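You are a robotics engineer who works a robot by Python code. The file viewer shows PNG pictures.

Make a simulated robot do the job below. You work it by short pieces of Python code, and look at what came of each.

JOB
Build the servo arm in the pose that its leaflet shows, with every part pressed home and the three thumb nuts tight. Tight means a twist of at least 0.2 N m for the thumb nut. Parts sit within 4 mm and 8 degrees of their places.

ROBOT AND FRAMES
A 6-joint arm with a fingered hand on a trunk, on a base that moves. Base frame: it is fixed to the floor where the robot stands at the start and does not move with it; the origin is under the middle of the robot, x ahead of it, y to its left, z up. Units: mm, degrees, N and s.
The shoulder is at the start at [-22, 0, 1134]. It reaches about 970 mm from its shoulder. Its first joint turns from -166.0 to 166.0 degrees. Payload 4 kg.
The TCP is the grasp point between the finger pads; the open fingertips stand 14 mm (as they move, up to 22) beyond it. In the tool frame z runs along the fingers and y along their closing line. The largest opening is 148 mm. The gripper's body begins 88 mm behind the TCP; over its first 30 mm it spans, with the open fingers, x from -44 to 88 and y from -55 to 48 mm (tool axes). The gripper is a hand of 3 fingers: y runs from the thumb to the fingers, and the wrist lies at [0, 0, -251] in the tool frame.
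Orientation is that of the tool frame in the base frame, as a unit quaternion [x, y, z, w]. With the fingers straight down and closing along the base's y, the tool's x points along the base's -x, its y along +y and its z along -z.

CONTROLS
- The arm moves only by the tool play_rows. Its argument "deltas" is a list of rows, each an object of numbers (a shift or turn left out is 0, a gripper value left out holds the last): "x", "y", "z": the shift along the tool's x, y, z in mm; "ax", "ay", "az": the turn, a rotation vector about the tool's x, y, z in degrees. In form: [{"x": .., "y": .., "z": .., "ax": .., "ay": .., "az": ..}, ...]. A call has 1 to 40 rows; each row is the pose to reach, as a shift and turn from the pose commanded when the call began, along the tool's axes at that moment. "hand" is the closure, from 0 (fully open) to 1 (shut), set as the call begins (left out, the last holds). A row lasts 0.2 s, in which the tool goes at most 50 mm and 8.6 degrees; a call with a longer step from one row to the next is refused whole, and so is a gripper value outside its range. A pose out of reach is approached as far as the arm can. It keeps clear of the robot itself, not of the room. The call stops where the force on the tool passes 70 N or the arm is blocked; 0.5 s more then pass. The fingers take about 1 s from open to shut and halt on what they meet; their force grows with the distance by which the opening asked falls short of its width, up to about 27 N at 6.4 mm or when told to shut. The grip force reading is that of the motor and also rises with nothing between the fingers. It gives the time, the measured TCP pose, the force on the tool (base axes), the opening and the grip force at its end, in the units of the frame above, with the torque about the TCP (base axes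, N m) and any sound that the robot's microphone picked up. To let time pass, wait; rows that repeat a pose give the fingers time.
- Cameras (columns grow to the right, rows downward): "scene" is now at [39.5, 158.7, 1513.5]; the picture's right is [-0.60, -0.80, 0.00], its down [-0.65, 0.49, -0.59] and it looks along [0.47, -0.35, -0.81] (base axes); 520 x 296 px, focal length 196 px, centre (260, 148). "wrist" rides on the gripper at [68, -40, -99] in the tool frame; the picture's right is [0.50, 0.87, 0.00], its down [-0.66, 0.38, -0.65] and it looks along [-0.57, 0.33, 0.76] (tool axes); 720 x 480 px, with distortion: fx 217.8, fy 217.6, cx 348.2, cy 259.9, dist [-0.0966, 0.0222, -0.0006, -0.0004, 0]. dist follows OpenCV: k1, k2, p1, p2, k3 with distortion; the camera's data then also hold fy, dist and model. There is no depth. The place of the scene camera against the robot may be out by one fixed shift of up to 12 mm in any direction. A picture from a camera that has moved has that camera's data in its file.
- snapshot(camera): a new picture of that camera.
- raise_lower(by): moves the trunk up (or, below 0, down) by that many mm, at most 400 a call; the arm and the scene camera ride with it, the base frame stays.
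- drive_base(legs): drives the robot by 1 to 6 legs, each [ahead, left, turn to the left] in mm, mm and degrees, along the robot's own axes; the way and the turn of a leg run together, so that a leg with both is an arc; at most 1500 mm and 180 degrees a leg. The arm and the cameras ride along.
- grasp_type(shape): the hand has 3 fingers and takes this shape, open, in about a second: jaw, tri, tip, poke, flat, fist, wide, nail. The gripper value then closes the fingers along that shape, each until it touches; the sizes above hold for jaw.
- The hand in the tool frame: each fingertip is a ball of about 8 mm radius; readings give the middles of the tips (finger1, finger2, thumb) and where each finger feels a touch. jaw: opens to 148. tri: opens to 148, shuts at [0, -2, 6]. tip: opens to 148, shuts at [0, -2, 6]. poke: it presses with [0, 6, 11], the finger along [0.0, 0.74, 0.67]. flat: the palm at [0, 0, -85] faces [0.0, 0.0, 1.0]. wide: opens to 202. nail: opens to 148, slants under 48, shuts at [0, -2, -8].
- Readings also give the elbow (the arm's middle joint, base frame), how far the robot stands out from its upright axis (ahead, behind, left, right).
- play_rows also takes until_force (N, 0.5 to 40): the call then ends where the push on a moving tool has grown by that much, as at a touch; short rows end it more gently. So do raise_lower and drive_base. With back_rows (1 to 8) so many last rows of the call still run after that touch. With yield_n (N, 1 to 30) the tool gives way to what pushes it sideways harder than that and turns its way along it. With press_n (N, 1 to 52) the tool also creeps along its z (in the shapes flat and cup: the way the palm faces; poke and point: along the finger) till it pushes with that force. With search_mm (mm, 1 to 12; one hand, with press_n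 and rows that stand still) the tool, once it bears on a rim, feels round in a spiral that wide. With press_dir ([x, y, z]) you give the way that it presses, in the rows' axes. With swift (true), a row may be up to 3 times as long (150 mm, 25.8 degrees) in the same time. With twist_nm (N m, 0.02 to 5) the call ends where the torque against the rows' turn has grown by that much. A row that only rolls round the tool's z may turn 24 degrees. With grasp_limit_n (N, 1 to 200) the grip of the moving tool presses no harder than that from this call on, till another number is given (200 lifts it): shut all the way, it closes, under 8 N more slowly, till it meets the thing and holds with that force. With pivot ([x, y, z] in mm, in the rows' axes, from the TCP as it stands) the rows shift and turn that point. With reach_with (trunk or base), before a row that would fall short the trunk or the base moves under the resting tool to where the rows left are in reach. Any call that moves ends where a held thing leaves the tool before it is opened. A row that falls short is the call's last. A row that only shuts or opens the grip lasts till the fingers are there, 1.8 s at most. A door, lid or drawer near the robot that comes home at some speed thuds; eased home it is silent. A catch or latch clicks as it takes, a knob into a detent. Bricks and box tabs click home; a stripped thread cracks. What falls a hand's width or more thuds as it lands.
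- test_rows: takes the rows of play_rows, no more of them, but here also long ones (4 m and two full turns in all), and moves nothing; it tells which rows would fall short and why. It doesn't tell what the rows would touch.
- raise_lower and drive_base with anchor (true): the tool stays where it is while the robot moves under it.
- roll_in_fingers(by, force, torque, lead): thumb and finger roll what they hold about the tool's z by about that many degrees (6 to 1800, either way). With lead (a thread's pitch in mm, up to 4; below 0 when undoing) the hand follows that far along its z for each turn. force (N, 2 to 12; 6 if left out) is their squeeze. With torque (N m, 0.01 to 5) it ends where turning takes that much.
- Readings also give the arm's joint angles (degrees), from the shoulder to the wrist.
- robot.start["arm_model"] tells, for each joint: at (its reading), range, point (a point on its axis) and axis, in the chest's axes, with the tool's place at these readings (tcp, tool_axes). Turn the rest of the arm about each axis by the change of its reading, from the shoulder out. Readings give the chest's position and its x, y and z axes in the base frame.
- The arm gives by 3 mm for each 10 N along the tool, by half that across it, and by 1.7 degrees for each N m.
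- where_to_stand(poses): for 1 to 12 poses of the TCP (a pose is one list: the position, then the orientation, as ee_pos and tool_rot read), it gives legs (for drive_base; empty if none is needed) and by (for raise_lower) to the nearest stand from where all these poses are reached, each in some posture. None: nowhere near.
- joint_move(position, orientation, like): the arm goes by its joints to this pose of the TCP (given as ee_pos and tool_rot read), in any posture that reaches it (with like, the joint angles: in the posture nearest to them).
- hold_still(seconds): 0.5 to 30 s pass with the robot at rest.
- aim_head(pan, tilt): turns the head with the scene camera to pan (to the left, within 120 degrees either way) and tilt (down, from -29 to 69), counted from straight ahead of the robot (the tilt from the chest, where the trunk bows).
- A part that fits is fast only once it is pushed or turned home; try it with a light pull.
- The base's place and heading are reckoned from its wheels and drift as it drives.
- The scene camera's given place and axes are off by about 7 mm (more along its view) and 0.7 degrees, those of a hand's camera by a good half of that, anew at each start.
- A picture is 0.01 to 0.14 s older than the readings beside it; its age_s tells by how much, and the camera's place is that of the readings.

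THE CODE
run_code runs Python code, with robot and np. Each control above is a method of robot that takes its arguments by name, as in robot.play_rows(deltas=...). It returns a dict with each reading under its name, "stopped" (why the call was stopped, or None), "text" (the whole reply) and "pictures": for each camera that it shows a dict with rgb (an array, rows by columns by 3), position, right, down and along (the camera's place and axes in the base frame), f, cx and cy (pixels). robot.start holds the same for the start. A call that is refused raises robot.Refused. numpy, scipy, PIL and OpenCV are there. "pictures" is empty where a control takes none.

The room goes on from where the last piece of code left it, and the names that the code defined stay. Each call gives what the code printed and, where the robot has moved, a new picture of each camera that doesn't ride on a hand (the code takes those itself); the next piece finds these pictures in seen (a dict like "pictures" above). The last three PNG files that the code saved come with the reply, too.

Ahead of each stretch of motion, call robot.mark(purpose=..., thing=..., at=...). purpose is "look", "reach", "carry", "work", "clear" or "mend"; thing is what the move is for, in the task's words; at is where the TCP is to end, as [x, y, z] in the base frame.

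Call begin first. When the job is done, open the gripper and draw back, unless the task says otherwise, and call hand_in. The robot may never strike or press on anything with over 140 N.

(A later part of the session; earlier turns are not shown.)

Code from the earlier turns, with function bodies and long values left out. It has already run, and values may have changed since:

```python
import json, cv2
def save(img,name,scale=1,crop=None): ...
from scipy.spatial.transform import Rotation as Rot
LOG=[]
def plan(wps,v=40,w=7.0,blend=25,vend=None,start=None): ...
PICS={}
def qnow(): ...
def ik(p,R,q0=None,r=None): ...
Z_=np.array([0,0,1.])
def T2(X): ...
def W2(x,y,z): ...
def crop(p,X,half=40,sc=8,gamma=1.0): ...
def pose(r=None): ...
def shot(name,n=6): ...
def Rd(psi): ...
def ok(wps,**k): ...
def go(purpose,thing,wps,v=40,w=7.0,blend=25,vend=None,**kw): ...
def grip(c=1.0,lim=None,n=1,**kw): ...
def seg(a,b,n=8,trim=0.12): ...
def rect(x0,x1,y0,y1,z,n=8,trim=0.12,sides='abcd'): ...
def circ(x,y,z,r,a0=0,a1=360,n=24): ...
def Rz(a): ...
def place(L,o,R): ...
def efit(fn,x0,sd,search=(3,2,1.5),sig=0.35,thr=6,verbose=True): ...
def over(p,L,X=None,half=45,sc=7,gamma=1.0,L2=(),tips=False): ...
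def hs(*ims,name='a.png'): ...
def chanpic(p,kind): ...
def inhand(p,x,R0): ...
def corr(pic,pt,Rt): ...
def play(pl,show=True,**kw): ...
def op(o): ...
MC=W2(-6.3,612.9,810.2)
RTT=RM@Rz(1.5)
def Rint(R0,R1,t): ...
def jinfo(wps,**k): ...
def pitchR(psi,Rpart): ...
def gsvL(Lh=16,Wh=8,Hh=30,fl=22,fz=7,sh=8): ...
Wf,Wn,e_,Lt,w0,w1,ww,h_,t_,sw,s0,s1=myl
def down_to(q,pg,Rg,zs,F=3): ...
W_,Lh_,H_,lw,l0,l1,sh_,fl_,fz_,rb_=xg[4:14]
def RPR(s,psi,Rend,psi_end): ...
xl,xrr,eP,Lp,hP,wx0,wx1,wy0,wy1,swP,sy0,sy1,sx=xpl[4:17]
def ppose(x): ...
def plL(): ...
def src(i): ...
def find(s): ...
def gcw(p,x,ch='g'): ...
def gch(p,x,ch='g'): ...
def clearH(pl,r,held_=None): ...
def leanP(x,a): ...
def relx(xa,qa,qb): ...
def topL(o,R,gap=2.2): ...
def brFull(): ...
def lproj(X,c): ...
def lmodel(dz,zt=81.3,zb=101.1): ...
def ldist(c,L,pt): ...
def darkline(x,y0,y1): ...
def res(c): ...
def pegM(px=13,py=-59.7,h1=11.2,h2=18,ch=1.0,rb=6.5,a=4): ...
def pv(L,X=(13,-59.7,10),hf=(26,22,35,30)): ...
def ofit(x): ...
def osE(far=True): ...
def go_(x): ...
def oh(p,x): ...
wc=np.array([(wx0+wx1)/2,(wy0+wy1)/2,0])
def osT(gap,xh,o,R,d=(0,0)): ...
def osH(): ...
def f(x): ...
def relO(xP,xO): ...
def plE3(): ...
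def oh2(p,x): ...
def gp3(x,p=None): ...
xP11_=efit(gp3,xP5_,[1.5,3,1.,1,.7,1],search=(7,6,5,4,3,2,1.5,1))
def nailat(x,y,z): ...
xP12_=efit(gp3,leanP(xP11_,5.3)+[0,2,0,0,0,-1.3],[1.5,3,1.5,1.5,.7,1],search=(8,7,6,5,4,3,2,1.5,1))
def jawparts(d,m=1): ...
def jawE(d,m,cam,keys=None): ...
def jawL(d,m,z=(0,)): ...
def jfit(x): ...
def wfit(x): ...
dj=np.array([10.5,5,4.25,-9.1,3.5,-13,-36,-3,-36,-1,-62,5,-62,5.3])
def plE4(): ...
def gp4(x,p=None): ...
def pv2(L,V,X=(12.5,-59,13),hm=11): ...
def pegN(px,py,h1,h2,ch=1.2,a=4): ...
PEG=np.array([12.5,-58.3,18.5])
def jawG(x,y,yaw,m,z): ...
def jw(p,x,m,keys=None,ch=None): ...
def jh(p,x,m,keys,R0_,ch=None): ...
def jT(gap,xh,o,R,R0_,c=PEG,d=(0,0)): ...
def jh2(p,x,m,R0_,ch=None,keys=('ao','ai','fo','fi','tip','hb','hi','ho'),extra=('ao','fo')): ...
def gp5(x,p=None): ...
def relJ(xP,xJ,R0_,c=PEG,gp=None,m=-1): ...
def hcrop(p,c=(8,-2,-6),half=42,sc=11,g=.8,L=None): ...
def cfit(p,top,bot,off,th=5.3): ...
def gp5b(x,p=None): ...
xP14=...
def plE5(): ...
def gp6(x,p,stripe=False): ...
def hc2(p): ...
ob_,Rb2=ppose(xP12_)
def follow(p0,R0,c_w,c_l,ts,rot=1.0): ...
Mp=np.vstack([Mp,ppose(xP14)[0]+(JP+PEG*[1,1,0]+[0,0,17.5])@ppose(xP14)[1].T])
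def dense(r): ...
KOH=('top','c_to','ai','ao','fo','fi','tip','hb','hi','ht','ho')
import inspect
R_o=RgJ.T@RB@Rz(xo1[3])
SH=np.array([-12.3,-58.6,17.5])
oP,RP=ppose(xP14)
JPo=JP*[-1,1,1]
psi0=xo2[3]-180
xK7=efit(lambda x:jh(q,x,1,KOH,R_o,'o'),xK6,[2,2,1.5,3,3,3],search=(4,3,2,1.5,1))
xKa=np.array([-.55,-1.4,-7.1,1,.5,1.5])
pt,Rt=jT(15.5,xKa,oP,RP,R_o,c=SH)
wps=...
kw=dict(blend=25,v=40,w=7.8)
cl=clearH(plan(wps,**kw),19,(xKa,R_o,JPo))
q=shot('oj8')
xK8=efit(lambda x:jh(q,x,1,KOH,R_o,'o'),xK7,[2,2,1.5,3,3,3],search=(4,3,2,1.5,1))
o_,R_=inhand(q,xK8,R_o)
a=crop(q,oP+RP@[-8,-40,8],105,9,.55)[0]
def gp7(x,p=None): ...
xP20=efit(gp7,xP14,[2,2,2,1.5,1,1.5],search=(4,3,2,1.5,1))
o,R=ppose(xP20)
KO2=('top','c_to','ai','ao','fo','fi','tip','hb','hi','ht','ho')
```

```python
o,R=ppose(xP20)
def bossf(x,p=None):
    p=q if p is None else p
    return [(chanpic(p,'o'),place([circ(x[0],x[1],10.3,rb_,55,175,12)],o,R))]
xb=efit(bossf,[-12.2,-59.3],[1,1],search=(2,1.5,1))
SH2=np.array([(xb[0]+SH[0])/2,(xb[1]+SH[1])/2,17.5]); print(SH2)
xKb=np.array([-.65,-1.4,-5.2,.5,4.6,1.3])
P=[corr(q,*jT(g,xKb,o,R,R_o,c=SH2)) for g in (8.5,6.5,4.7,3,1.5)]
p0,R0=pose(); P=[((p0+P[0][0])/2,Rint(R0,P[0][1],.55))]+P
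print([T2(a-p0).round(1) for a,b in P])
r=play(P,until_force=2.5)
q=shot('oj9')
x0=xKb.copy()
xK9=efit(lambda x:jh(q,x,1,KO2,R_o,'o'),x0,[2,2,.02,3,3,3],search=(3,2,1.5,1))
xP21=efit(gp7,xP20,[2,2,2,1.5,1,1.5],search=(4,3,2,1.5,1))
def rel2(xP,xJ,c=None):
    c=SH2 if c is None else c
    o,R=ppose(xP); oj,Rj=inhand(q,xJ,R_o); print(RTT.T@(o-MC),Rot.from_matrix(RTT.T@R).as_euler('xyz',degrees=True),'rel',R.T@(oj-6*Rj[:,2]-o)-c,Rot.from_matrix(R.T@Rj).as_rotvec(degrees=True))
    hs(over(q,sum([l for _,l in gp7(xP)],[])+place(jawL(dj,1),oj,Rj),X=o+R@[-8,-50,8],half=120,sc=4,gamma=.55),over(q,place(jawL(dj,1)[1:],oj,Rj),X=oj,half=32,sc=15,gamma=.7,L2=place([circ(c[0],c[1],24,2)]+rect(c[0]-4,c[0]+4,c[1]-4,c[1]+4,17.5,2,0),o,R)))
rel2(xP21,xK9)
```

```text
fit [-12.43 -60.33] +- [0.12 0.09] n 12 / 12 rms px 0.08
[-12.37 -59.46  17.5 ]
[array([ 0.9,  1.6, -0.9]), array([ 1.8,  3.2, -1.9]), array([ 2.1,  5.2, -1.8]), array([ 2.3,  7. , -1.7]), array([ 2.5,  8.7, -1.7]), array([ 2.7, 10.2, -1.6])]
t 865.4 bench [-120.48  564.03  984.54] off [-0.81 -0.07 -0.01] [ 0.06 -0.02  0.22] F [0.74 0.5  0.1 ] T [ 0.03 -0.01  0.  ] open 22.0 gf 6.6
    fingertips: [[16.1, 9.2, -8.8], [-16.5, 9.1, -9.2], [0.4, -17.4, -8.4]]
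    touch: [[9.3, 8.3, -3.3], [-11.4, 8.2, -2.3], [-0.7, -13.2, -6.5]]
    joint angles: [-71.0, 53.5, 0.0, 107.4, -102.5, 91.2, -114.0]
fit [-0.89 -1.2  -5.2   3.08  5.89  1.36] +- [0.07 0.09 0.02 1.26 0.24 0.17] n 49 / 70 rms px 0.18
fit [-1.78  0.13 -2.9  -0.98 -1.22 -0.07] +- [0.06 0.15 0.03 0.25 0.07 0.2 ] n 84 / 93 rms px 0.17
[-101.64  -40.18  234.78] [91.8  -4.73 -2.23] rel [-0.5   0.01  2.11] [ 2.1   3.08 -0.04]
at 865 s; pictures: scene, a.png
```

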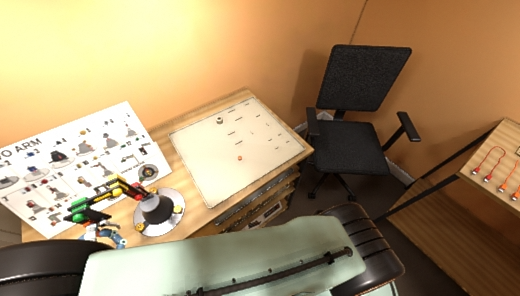

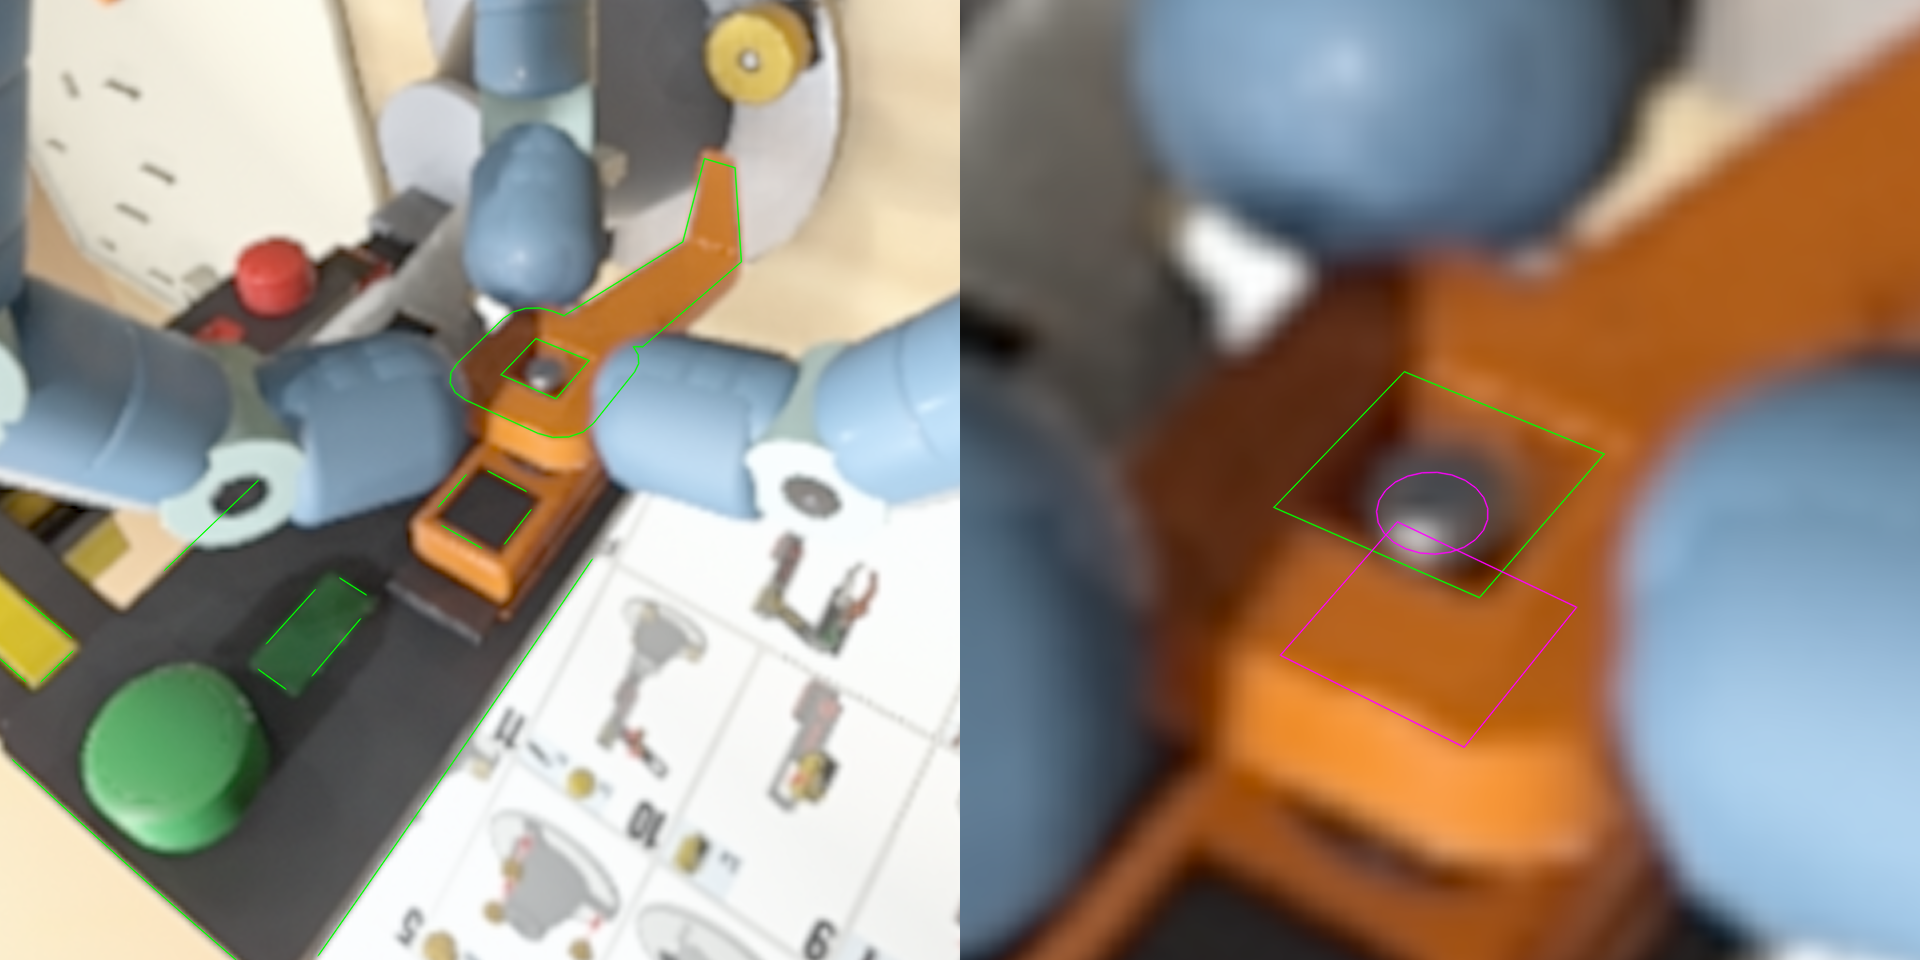

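```python
o,R=ppose(xP21); p0,R0=pose(); ax=-R[:,2]; lat=R@[0.2,-0.05,0]
oj,Rj=inhand(q,xK9,R_o); ch=p0+(oj-3*Rj[:,2]-q['tcp'])
Rw=Rot.from_rotvec(R@np.radians([-1,-1.3,0])).as_matrix(); p1=ch+Rw@(p0-ch); R1=Rw@R0
pl=[(p1+lat+ax*s,R1) for s in (0.8,2.1,3.4,4.7,5.9)]
cw=ch+lat+ax*5.9
pl+=follow(pl[-1][0],R1,cw,SH2,(.15,.32,.5,.66,.8,.92,1.0)); pe,Re=pl[-1]; ax2=-Rb2[:,2]
pl+=[(pe+ax2*s+Z_*0.1*s,Re) for s in (1,2,3,4,5,6)]
plOJ=pl
robot.mark(purpose='work',thing='orange jaw',at=[float(v) for v in pe])
r=play(pl,until_force=4.5)
q=shot('oj10')
xK10=efit(lambda x:jh(q,x,1,KO2,R_o,'o'),xK9,[2,2,1.5,3,3,3],search=(5,4,3,2,1.5,1))
xP22=efit(gp7,xP21+xP12_-xP11_,[2,3,2,1.5,1,1.5],search=(8,6,5,4,3,2,1.5,1))
rel2(xP22,xK10)
```

```text
t 869.5 bench [-120.33  580.72  989.15] off [-0.9  -1.5   0.17] [0.17 0.06 0.26] F [-0.2  -3.05  0.2 ] T [ 0.06  0.03 -0.04] open 22.2 gf 7.0
    fingertips: [[16.1, 9.2, -8.8], [-16.5, 9.1, -9.2], [0.4, -17.4, -8.4]]
    touch: [[11.5, 7.9, -2.1], [-10.8, 8.9, -3.0], [-0.3, -13.3, -4.4]]
    joint angles: [-69.5, 50.4, 0.0, 106.0, -100.0, 85.4, -119.0]
    heard: snap
    stopped in row 18: the force on the tool changed by as much as was asked; the commanded pose now lies on the row's line, as far along as the tool got
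fit [-0.92 -1.39 -4.52  2.14  4.68  1.04] +- [0.36 0.23 0.57 1.18 0.46 0.19] n 52 / 70 rms px 0.17
fit [-4.1  13.83  1.33 -5.37 -1.52 -2.02] +- [0.06 0.14 0.03 0.23 0.07 0.18] n 84 / 93 rms px 0.15
[-103.96  -26.48  239.01] [87.45 -5.28 -3.84] rel [ 0.13 -0.66 -5.82] [-0.13  2.09  0.5 ]
at 870 s; pictures: scene, a.png
```

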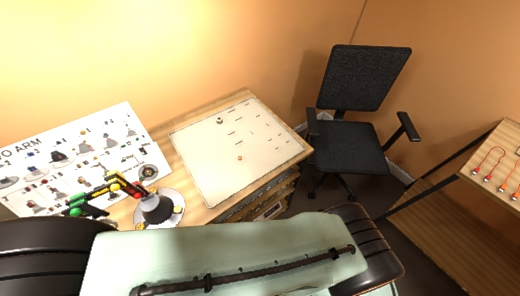

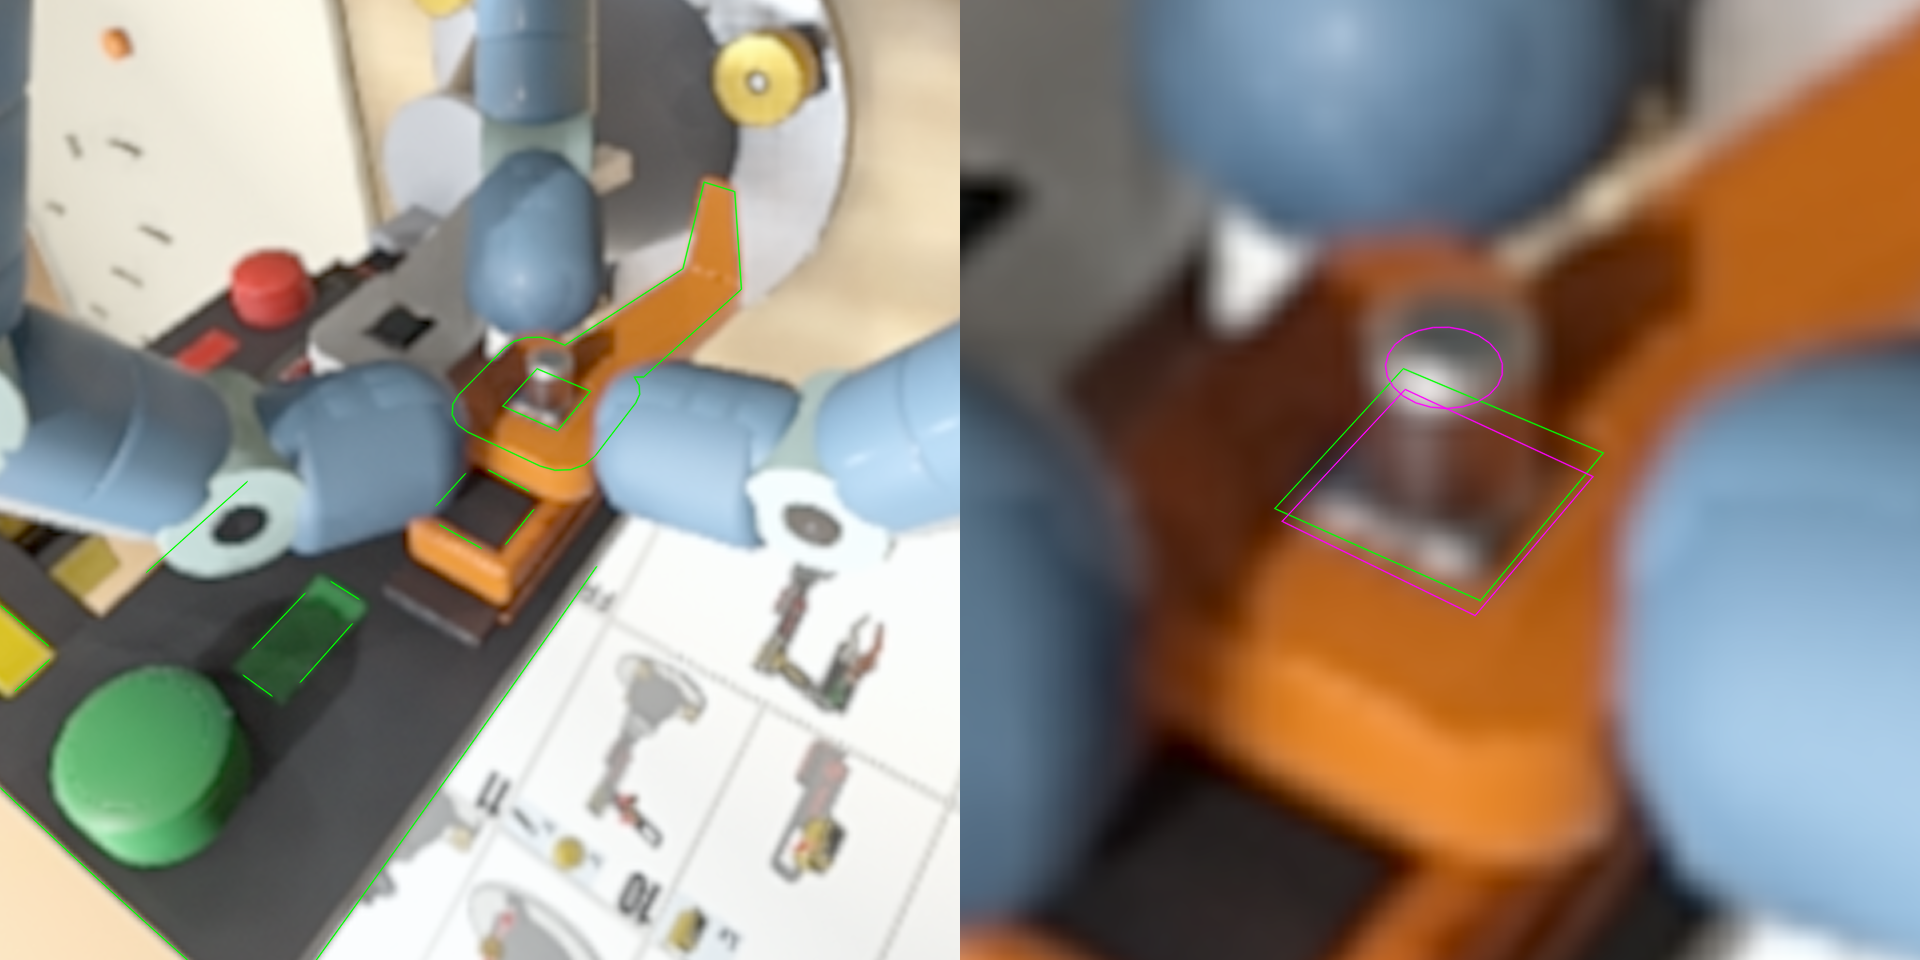

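```python
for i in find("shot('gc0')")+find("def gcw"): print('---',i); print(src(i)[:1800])
o,R=ppose(xP21); nz=R[:,2]
p4,R4=plOJ[4]
hov=W2(341.4,628.1,834); Rh=Rd(-60)
wps=[(p4+nz*12,R4),(p4+nz*26,R4),(p4+nz*42+W2(22,0,0),RPR(0.93,167,R4,180)),(W2(30,505,990),RPR(0.5,72,R4,180)),(W2(230,590,935),RPR(0.04,-35,R4,180)),(hov+Z_*22,Rh),(hov,Rh)]
kw=dict(blend=22,v=42,w=7.8)
plx=plan(wps,start=(p4,R4),**kw)
qq=qnow(); J=[]
for a,b in plx:
    qq,e=ik(a,b,qq); J.append(np.r_[qq,e])
J=np.array(J); print(len(plx),np.abs(J[:,4]).min(),np.abs(np.diff(J[:,:6],axis=0)).max(0),J[-1],J[:,5].min(),J[:,5].max())
print(clearH(plx,22)); print([round(T2(a)[2]) for a,b in plx])
```

```text
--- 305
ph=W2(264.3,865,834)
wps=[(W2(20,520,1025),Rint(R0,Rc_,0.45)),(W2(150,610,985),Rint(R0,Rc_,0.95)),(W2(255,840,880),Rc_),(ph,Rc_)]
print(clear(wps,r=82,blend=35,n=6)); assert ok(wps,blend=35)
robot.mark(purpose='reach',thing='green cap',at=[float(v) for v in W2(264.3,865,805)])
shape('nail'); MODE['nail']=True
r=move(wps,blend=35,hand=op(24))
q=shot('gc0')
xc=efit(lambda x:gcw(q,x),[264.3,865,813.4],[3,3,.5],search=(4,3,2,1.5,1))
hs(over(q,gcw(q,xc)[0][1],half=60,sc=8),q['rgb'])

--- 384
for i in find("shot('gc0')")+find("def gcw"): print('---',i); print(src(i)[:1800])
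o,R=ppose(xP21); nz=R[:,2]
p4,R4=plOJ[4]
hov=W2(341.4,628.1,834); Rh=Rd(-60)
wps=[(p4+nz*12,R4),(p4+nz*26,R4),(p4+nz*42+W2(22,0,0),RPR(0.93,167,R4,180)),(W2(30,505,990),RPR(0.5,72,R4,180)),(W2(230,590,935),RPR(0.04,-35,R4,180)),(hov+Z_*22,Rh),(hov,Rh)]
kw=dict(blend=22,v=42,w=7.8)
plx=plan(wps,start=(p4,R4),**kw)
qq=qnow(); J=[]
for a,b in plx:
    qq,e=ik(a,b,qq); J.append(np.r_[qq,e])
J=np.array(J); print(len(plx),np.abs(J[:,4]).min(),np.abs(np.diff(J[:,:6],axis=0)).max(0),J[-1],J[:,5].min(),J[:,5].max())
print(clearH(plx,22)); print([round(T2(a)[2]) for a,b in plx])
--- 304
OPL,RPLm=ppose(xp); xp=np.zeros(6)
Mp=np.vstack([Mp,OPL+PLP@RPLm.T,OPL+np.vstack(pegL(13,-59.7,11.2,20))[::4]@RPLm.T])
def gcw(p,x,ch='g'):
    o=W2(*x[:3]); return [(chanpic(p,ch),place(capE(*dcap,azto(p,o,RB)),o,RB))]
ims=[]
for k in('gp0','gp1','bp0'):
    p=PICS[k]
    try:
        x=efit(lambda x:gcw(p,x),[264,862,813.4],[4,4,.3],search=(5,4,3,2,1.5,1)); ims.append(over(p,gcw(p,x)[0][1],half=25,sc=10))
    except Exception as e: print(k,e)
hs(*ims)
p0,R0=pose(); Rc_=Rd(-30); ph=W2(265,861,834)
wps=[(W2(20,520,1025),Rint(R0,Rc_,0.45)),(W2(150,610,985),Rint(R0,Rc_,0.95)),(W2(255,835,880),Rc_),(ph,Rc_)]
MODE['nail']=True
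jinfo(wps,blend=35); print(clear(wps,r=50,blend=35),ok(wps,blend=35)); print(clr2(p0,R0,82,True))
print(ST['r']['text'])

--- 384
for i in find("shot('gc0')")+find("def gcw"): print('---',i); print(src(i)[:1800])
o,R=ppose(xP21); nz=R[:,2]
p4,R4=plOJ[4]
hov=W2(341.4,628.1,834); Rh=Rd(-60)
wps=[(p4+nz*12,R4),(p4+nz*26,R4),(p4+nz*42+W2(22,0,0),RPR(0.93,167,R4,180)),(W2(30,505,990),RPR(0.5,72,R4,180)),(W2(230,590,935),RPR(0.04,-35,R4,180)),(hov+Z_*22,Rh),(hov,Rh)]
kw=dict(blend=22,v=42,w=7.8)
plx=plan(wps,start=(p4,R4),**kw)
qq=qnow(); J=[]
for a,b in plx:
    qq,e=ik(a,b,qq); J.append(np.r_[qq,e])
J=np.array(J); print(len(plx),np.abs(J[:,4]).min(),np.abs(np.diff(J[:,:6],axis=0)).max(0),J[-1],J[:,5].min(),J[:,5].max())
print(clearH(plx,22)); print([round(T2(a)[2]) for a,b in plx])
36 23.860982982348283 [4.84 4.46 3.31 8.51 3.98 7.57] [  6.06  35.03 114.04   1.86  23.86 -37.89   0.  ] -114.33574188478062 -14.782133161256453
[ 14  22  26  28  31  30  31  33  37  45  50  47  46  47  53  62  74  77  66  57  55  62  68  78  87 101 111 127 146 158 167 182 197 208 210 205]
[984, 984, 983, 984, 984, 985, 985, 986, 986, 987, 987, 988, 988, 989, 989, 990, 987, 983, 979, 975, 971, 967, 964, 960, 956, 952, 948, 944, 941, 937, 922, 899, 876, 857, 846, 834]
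at 870 s; pictures: none, as the robot has not moved
```

```python
robot.mark(purpose='clear',thing='orange jaw',at=[float(v) for v in p4+nz*26])
r=play([plOJ[i] for i in (13,10,8,6,5,4)])
assert not r['stopped']
plx=[(p4+nz*.3,R4),(p4+nz*1.5,R4),(p4+nz*6,R4)]+plx
robot.mark(purpose='reach',thing='orange cap',at=[float(v) for v in W2(341.4,628.1,804)])
r=play(plx,hand=op(27))
q=shot('oc0')
xc=efit(lambda x:gcw(q,x,'o'),[341.4,628.1,813.4],[3,3,.5],search=(5,4,3,2,1.5,1))
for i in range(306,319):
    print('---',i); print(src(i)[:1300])
hs(over(q,gcw(q,xc,'o')[0][1],half=60,sc=8),q['rgb'])
```

```text
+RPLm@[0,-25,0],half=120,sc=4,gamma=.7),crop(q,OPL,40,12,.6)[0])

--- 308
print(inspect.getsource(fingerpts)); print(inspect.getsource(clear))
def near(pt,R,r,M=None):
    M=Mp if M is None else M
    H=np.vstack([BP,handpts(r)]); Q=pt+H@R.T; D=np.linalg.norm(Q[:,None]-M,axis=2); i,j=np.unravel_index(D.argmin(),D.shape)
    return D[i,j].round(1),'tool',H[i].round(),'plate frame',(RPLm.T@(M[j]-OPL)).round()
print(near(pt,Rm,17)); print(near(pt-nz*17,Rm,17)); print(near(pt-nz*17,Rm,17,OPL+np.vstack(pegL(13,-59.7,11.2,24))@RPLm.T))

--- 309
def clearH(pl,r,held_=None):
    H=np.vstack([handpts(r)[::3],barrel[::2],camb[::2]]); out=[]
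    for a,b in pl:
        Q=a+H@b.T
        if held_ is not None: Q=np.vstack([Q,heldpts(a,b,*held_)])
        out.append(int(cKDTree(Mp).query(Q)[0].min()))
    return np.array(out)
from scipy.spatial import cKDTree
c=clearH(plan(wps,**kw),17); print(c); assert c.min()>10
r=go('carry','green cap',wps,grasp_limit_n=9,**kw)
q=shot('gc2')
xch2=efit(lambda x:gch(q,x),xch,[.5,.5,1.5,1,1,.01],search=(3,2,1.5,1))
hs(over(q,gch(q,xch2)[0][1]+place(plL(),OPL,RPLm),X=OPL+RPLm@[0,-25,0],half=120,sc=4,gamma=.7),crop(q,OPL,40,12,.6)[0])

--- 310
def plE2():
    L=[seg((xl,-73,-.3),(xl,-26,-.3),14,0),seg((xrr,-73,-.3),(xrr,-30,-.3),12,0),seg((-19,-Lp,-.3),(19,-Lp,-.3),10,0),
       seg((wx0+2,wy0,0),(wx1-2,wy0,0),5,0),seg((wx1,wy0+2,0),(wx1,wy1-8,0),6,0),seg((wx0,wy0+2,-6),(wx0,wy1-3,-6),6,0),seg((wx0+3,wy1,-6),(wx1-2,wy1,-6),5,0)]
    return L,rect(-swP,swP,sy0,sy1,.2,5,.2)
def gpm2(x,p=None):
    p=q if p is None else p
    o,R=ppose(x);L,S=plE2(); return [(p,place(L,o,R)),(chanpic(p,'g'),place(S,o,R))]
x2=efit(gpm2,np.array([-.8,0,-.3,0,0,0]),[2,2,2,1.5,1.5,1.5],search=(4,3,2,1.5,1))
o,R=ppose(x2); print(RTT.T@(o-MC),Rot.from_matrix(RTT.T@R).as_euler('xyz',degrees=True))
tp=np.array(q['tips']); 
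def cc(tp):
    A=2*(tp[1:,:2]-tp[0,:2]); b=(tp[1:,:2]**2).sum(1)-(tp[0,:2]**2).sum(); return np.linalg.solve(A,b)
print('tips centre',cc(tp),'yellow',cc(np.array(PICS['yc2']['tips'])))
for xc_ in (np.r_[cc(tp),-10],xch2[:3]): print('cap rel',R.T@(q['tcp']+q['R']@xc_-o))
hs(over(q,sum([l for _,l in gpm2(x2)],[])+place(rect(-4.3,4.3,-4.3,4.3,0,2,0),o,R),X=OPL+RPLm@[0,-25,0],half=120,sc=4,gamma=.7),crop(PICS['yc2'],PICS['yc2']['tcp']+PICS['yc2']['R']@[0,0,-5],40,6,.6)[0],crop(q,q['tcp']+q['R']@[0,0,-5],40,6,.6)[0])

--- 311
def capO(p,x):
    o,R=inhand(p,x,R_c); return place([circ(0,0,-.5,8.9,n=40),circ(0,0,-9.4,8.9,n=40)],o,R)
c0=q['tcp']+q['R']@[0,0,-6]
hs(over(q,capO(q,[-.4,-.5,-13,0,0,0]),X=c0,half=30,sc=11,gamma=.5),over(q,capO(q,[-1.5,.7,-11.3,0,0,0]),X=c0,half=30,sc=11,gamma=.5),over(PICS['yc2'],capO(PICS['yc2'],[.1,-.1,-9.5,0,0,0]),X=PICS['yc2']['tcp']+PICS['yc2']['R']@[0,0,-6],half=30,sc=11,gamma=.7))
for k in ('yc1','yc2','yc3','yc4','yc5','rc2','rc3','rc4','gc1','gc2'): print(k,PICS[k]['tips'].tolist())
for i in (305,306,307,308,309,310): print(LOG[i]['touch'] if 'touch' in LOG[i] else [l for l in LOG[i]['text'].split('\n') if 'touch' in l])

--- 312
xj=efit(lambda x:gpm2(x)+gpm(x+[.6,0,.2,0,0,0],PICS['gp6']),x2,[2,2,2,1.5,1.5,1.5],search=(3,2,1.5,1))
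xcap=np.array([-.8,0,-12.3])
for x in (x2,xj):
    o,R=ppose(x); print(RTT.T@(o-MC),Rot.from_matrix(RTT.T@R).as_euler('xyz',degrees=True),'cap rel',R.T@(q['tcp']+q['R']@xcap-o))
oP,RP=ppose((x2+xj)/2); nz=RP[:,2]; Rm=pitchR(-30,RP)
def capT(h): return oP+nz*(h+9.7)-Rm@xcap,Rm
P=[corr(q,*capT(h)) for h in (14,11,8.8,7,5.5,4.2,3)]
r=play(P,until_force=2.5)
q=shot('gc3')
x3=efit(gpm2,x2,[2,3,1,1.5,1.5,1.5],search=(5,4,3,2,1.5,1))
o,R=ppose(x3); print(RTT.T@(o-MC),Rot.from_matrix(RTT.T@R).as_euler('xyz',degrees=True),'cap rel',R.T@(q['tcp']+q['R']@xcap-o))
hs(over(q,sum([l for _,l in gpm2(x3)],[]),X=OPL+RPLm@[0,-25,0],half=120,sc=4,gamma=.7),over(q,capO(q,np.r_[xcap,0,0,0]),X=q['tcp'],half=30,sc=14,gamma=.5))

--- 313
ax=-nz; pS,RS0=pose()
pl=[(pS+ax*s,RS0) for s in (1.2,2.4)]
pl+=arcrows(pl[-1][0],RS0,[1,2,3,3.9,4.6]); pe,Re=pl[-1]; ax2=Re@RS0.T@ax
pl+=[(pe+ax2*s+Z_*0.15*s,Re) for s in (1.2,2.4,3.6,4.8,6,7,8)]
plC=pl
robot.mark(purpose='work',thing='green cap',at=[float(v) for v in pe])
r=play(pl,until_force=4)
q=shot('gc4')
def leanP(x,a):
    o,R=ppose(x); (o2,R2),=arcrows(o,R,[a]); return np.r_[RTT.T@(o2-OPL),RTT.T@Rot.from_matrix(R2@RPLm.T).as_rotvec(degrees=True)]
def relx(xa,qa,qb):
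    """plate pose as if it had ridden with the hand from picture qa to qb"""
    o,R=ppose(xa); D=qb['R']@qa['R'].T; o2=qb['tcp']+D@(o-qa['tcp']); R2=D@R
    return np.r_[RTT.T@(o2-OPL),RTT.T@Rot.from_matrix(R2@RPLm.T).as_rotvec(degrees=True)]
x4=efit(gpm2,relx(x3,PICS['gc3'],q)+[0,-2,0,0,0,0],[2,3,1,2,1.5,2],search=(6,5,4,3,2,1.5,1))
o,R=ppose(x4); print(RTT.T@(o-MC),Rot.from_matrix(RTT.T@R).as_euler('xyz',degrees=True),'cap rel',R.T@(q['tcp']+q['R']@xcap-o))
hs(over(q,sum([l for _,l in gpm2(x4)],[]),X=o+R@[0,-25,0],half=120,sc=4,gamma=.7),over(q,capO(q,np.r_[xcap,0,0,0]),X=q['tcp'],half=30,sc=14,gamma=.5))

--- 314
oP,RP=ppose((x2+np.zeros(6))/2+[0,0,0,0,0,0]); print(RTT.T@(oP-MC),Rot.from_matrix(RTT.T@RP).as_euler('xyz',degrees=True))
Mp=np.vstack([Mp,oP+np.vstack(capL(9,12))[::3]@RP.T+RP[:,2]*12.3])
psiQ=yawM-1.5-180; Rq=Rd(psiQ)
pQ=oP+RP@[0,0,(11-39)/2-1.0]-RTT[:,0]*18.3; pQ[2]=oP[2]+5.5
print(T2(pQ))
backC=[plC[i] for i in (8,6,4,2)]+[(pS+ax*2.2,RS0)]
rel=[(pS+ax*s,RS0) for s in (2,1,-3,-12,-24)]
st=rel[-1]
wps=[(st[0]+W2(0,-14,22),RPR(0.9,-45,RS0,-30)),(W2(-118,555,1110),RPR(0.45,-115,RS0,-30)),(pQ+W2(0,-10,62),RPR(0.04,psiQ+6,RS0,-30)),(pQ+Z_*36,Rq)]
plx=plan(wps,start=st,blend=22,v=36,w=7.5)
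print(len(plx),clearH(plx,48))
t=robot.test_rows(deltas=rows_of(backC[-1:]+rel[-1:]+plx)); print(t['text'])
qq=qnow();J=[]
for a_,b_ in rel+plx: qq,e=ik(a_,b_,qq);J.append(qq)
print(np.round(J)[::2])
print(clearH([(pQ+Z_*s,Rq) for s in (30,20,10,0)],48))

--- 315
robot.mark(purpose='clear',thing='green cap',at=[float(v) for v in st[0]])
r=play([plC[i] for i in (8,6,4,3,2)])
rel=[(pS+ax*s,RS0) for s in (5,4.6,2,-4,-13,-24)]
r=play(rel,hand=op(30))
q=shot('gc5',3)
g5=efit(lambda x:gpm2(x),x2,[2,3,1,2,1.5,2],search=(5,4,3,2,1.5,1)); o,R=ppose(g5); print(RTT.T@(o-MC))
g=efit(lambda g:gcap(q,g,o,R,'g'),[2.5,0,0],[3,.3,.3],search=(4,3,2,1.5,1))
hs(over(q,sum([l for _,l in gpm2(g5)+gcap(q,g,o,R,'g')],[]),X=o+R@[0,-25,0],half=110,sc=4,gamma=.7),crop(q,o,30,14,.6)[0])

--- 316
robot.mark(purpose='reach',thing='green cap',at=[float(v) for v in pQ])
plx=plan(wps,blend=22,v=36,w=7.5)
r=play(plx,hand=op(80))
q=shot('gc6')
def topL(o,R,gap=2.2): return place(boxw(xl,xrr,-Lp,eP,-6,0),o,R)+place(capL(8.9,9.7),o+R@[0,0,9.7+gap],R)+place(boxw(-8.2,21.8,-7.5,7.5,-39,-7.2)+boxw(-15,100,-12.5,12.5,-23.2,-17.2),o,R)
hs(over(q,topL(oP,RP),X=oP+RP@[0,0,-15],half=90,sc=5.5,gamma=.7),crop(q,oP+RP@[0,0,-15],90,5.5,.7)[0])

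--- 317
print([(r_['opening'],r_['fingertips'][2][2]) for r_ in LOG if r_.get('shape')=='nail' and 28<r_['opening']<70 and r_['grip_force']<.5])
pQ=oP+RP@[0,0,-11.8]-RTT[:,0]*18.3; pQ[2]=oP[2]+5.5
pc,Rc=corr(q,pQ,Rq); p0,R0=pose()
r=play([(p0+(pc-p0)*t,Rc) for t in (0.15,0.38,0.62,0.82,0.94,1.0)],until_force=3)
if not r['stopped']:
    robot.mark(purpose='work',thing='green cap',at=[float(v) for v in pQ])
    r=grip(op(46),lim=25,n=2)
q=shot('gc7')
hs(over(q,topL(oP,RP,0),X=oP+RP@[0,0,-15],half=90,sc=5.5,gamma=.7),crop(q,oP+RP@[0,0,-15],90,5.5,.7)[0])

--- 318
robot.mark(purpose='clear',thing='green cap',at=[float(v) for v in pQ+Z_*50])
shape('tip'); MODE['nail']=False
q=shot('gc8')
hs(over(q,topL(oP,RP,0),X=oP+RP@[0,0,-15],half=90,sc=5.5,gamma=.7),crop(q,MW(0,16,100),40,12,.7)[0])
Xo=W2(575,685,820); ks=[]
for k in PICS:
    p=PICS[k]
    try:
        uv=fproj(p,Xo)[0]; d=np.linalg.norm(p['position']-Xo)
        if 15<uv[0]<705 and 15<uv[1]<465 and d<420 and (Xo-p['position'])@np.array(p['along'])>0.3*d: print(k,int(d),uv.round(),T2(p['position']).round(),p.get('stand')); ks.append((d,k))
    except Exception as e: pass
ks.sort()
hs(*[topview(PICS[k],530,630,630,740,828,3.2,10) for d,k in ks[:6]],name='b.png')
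at 880 s; pictures: scene, a.png
```

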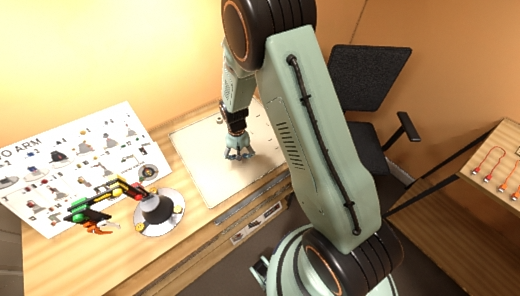

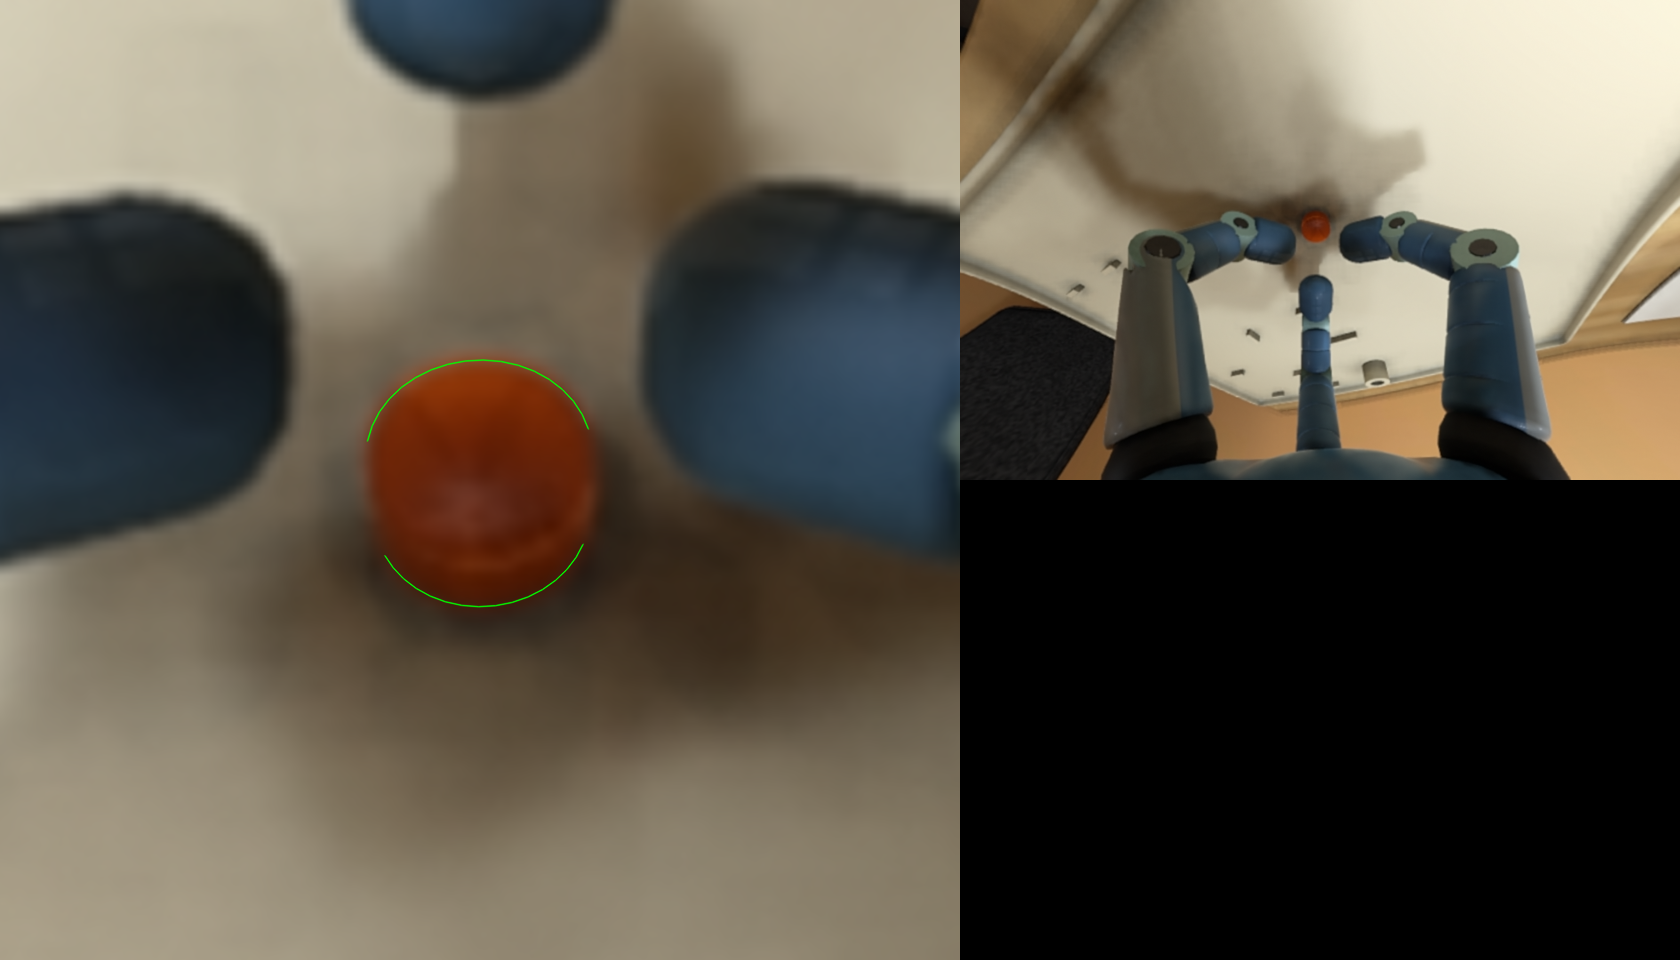

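```python
for L in LOG[-2:]: print(L['time_s'],L['stopped'],L['wrist_force'],L['opening'],[l for l in L['text'].split('\n') if 'heard' in l or 'touch' in l])
print(xc,T2(q['tcp']))
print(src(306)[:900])
s=seen['scene']['rgb']; 
hs(crop(q,W2(*xc),25,12,.6)[0],crop(PICS['gc0'],W2(264.3,865,813),25,12,.6)[0],cv2.resize(s[165:255,50:200],None,fx=5,fy=5,interpolation=cv2.INTER_CUBIC))
```

```text
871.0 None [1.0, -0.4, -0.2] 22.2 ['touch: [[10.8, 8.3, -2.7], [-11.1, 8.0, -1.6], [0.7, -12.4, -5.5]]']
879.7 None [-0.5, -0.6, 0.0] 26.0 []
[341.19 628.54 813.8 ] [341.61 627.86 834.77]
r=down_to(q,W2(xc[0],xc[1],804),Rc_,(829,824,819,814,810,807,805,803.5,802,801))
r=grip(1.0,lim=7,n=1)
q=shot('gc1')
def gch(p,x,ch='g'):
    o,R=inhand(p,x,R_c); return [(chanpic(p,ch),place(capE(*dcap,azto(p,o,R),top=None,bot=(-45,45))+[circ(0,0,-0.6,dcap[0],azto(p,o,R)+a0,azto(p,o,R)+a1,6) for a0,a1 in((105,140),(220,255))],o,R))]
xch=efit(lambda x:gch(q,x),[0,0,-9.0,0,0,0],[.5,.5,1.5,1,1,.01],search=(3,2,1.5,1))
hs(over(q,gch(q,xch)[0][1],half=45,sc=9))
at 880 s; pictures: a.png
```

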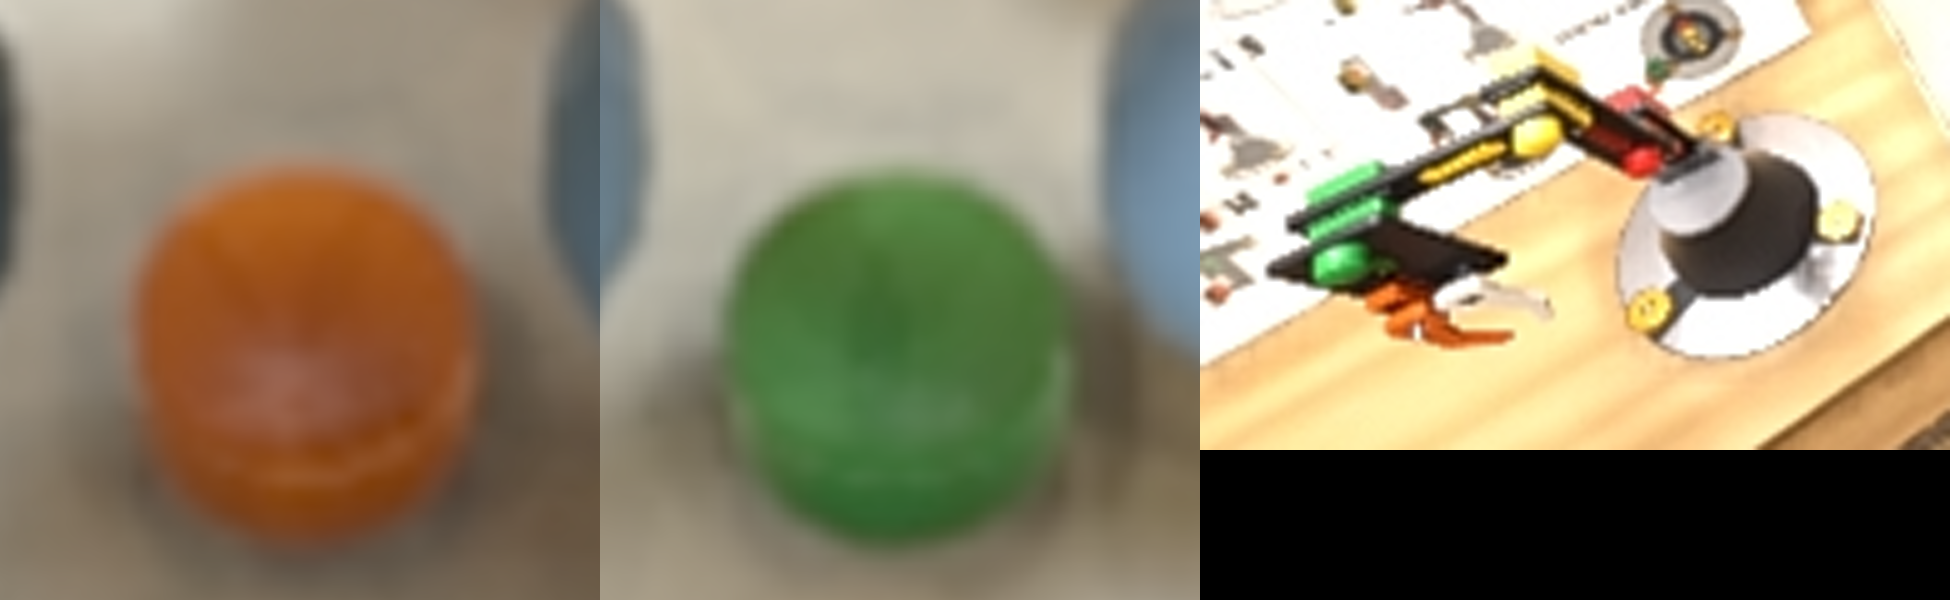

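```python
r=down_to(q,W2(xc[0],xc[1],804),Rh,(829,824,819,814,810,807,805,803.5,802,801))
r=grip(1.0,lim=7,n=1)
q=shot('oc1')
xch=efit(lambda x:gch(q,x,'o'),[0,0,-10.0,0,0,0],[.5,.5,1.5,1,1,.01],search=(3,2,1.5,1))
xg1=efit(lambda x:gch(PICS['gc1'],x,'g'),[0,0,-10.0,0,0,0],[.5,.5,1.5,1,1,.01],search=(3,2,1.5,1))
print(PICS['gc1']['tips'].tolist(),T2(PICS['gc1']['tcp']))
hs(over(q,gch(q,xch,'o')[0][1],half=45,sc=9,gamma=.6),over(PICS['gc1'],gch(PICS['gc1'],xg1,'g')[0][1],half=45,sc=9,gamma=.6))
```

```text
t 882.2 bench [340.44 628.39 803.81] off [-1.02 -0.8   0.04] [0.32 0.08 0.15] F [ 0.13 -0.19  0.5 ] T [-0.    0.01 -0.02] open 26.7 gf 0.1
    fingertips: [[19.6, 10.7, -8.0], [-17.7, 10.9, -7.5], [-0.2, -21.2, -8.7]]
    touch: [[16.0, 7.9, 0.2], -, -]
    joint angles: [5.9, 39.1, 0.0, 113.3, 2.4, 20.3, -38.4]
    stopped in row 10: the force on the tool changed by as much as was asked; the commanded pose now lies on the row's line, as far along as the tool got
t 883.3 bench [340.39 628.37 803.63] off [-1.07 -0.82 -0.14] [0.32 0.08 0.1 ] F [-0.42 -0.66  1.1 ] T [-0.01 -0.   -0.02] open 15.6 gf 7.3
    mean force: [0.09, 0.14, 0.83]
    fingertips: [[12.8, 6.9, -8.8], [-13.3, 7.2, -8.9], [-0.8, -14.5, -9.1]]
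    touch: [[8.3, 4.1, -9.7], [-6.4, 4.1, -8.7], [0.3, -8.6, -9.1]]
    joint angles: [5.9, 39.1, 0.0, 113.3, 2.4, 20.3, -38.3]
fit [  0.67  -0.35 -12.33  -0.2   -0.17  -0.  ] +- [0.21 0.16 0.31 0.96 0.96 0.01] n 26 / 28 rms px 0.12
fit [-0.46  1.11 -9.84 -0.39  0.11  0.  ] +- [0.22 0.17 0.33 0.96 0.96 0.01] n 27 / 28 rms px 0.16
[[13.3, 8.1, -8.0], [-13.5, 8.0, -7.5], [0.1, -16.2, -7.9]] [264.3  864.51 804.63]
at 883 s; pictures: scene, a.png
```

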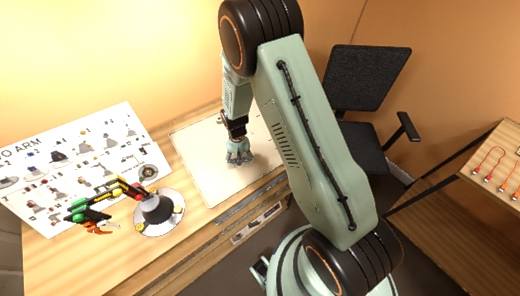

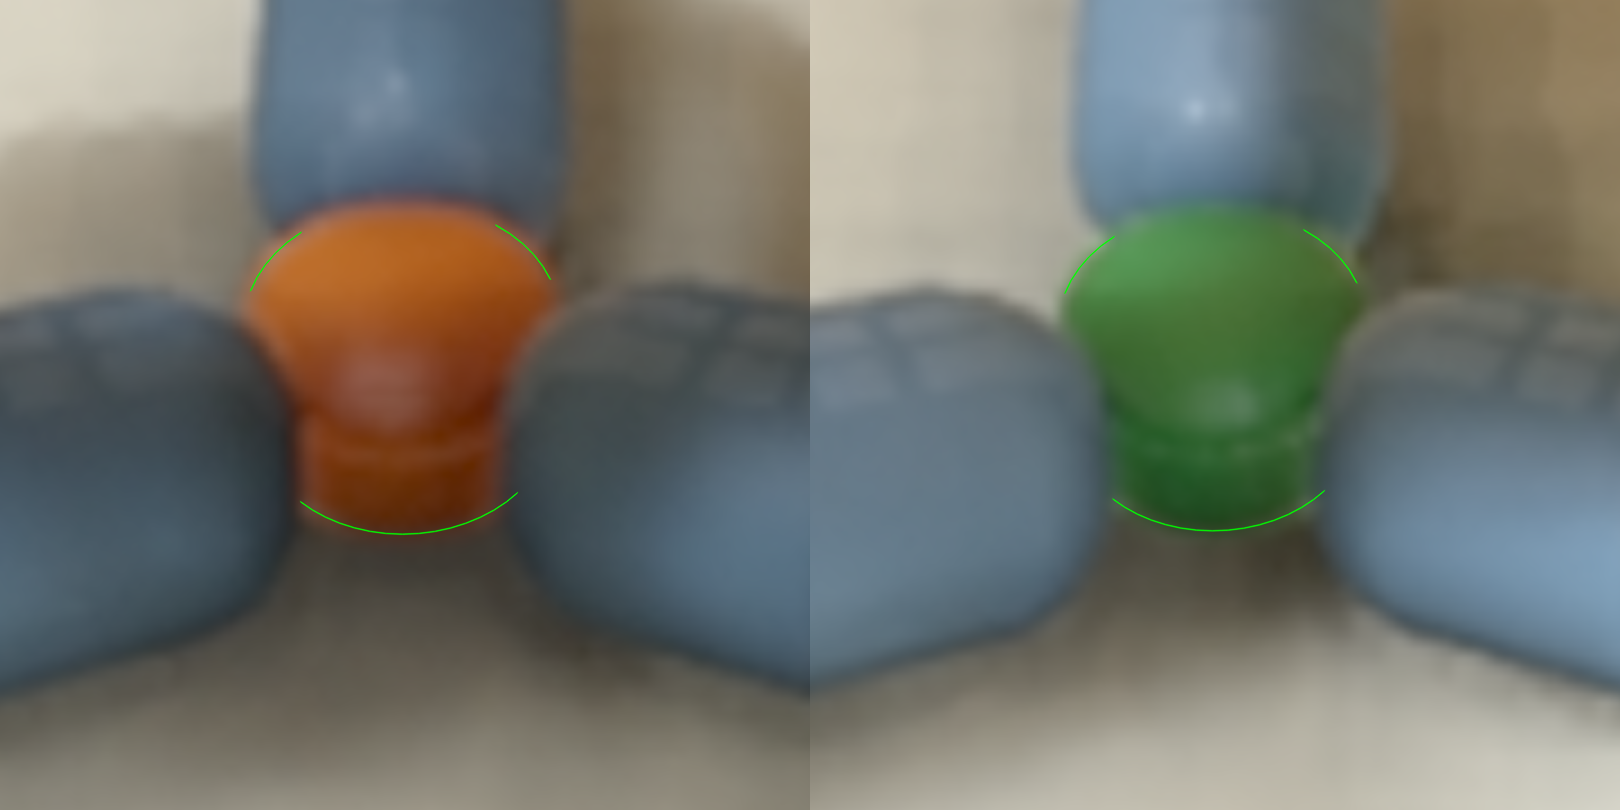

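```python
oP,RP=ppose((xP20+xP21)/2); nz=RP[:,2]
SHc=np.array([-12.6,-59.6,17.2])
Mp0=Mp.copy()
Mp=np.vstack([Mp0,oP+(JPo+SHc)@RP.T,oP+(np.vstack([circ(0,0,z,2.5,n=8) for z in (2,5,7)])+SHc)@RP.T])
xcap=np.array([0,0,-11.5])
for psi in (-60,60):
    Rm=pitchR(psi,RP)
    def capT(h,Rm=Rm): return oP+RP@SHc+nz*(h+9.7)-Rm@xcap,Rm
    pt,_=capT(16)
    wps=[(W2(300,615,900),RPR(0.0,-60,Rm,psi)),(W2(170,570,960),RPR(0.12,-60+(psi+60)*.2,Rm,psi)),(W2(15,505,990),RPR(0.52,-60+(psi+60)*.6,Rm,psi)),(pt+W2(22,-28,0),RPR(0.93,-60+(psi+60)*.95,Rm,psi)),(pt-Rm[:,2]*9,Rm),(pt,Rm)]
    kw=dict(blend=25,v=40,w=6.5)
    jinfo(wps,**kw); print(clearH(plan(wps,**kw),16),ok(wps,**kw)); print(clearH([capT(h) for h in (8,5,2.2,0)],16))
```

```text
rows 21 minJ5 20.0 steps [ 8.  6.  6. 25.  9. 32.] J6 -37.0 131.0 end [ -72.   56.  107. -103.   96.  129.    0.]
[200 198 201 194 173 144 115  94  79  71  73  75  65  59  58  48  41  38  27  19  13] True
[7 5 3 1]
rows 28 minJ5 22.0 steps [ 6.  5.  4. 14.  5. 13.] J6 -37.0 44.0 end [ -72.   56.  107. -103.   96.    9.    0.]
[200 198 201 194 175 153 129 108  93  80  72  65  51  44  46  53  59  63  60  52  47  42  38  37  33  24  18  13] True
[7 5 3 1]
at 883 s; pictures: scene
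```

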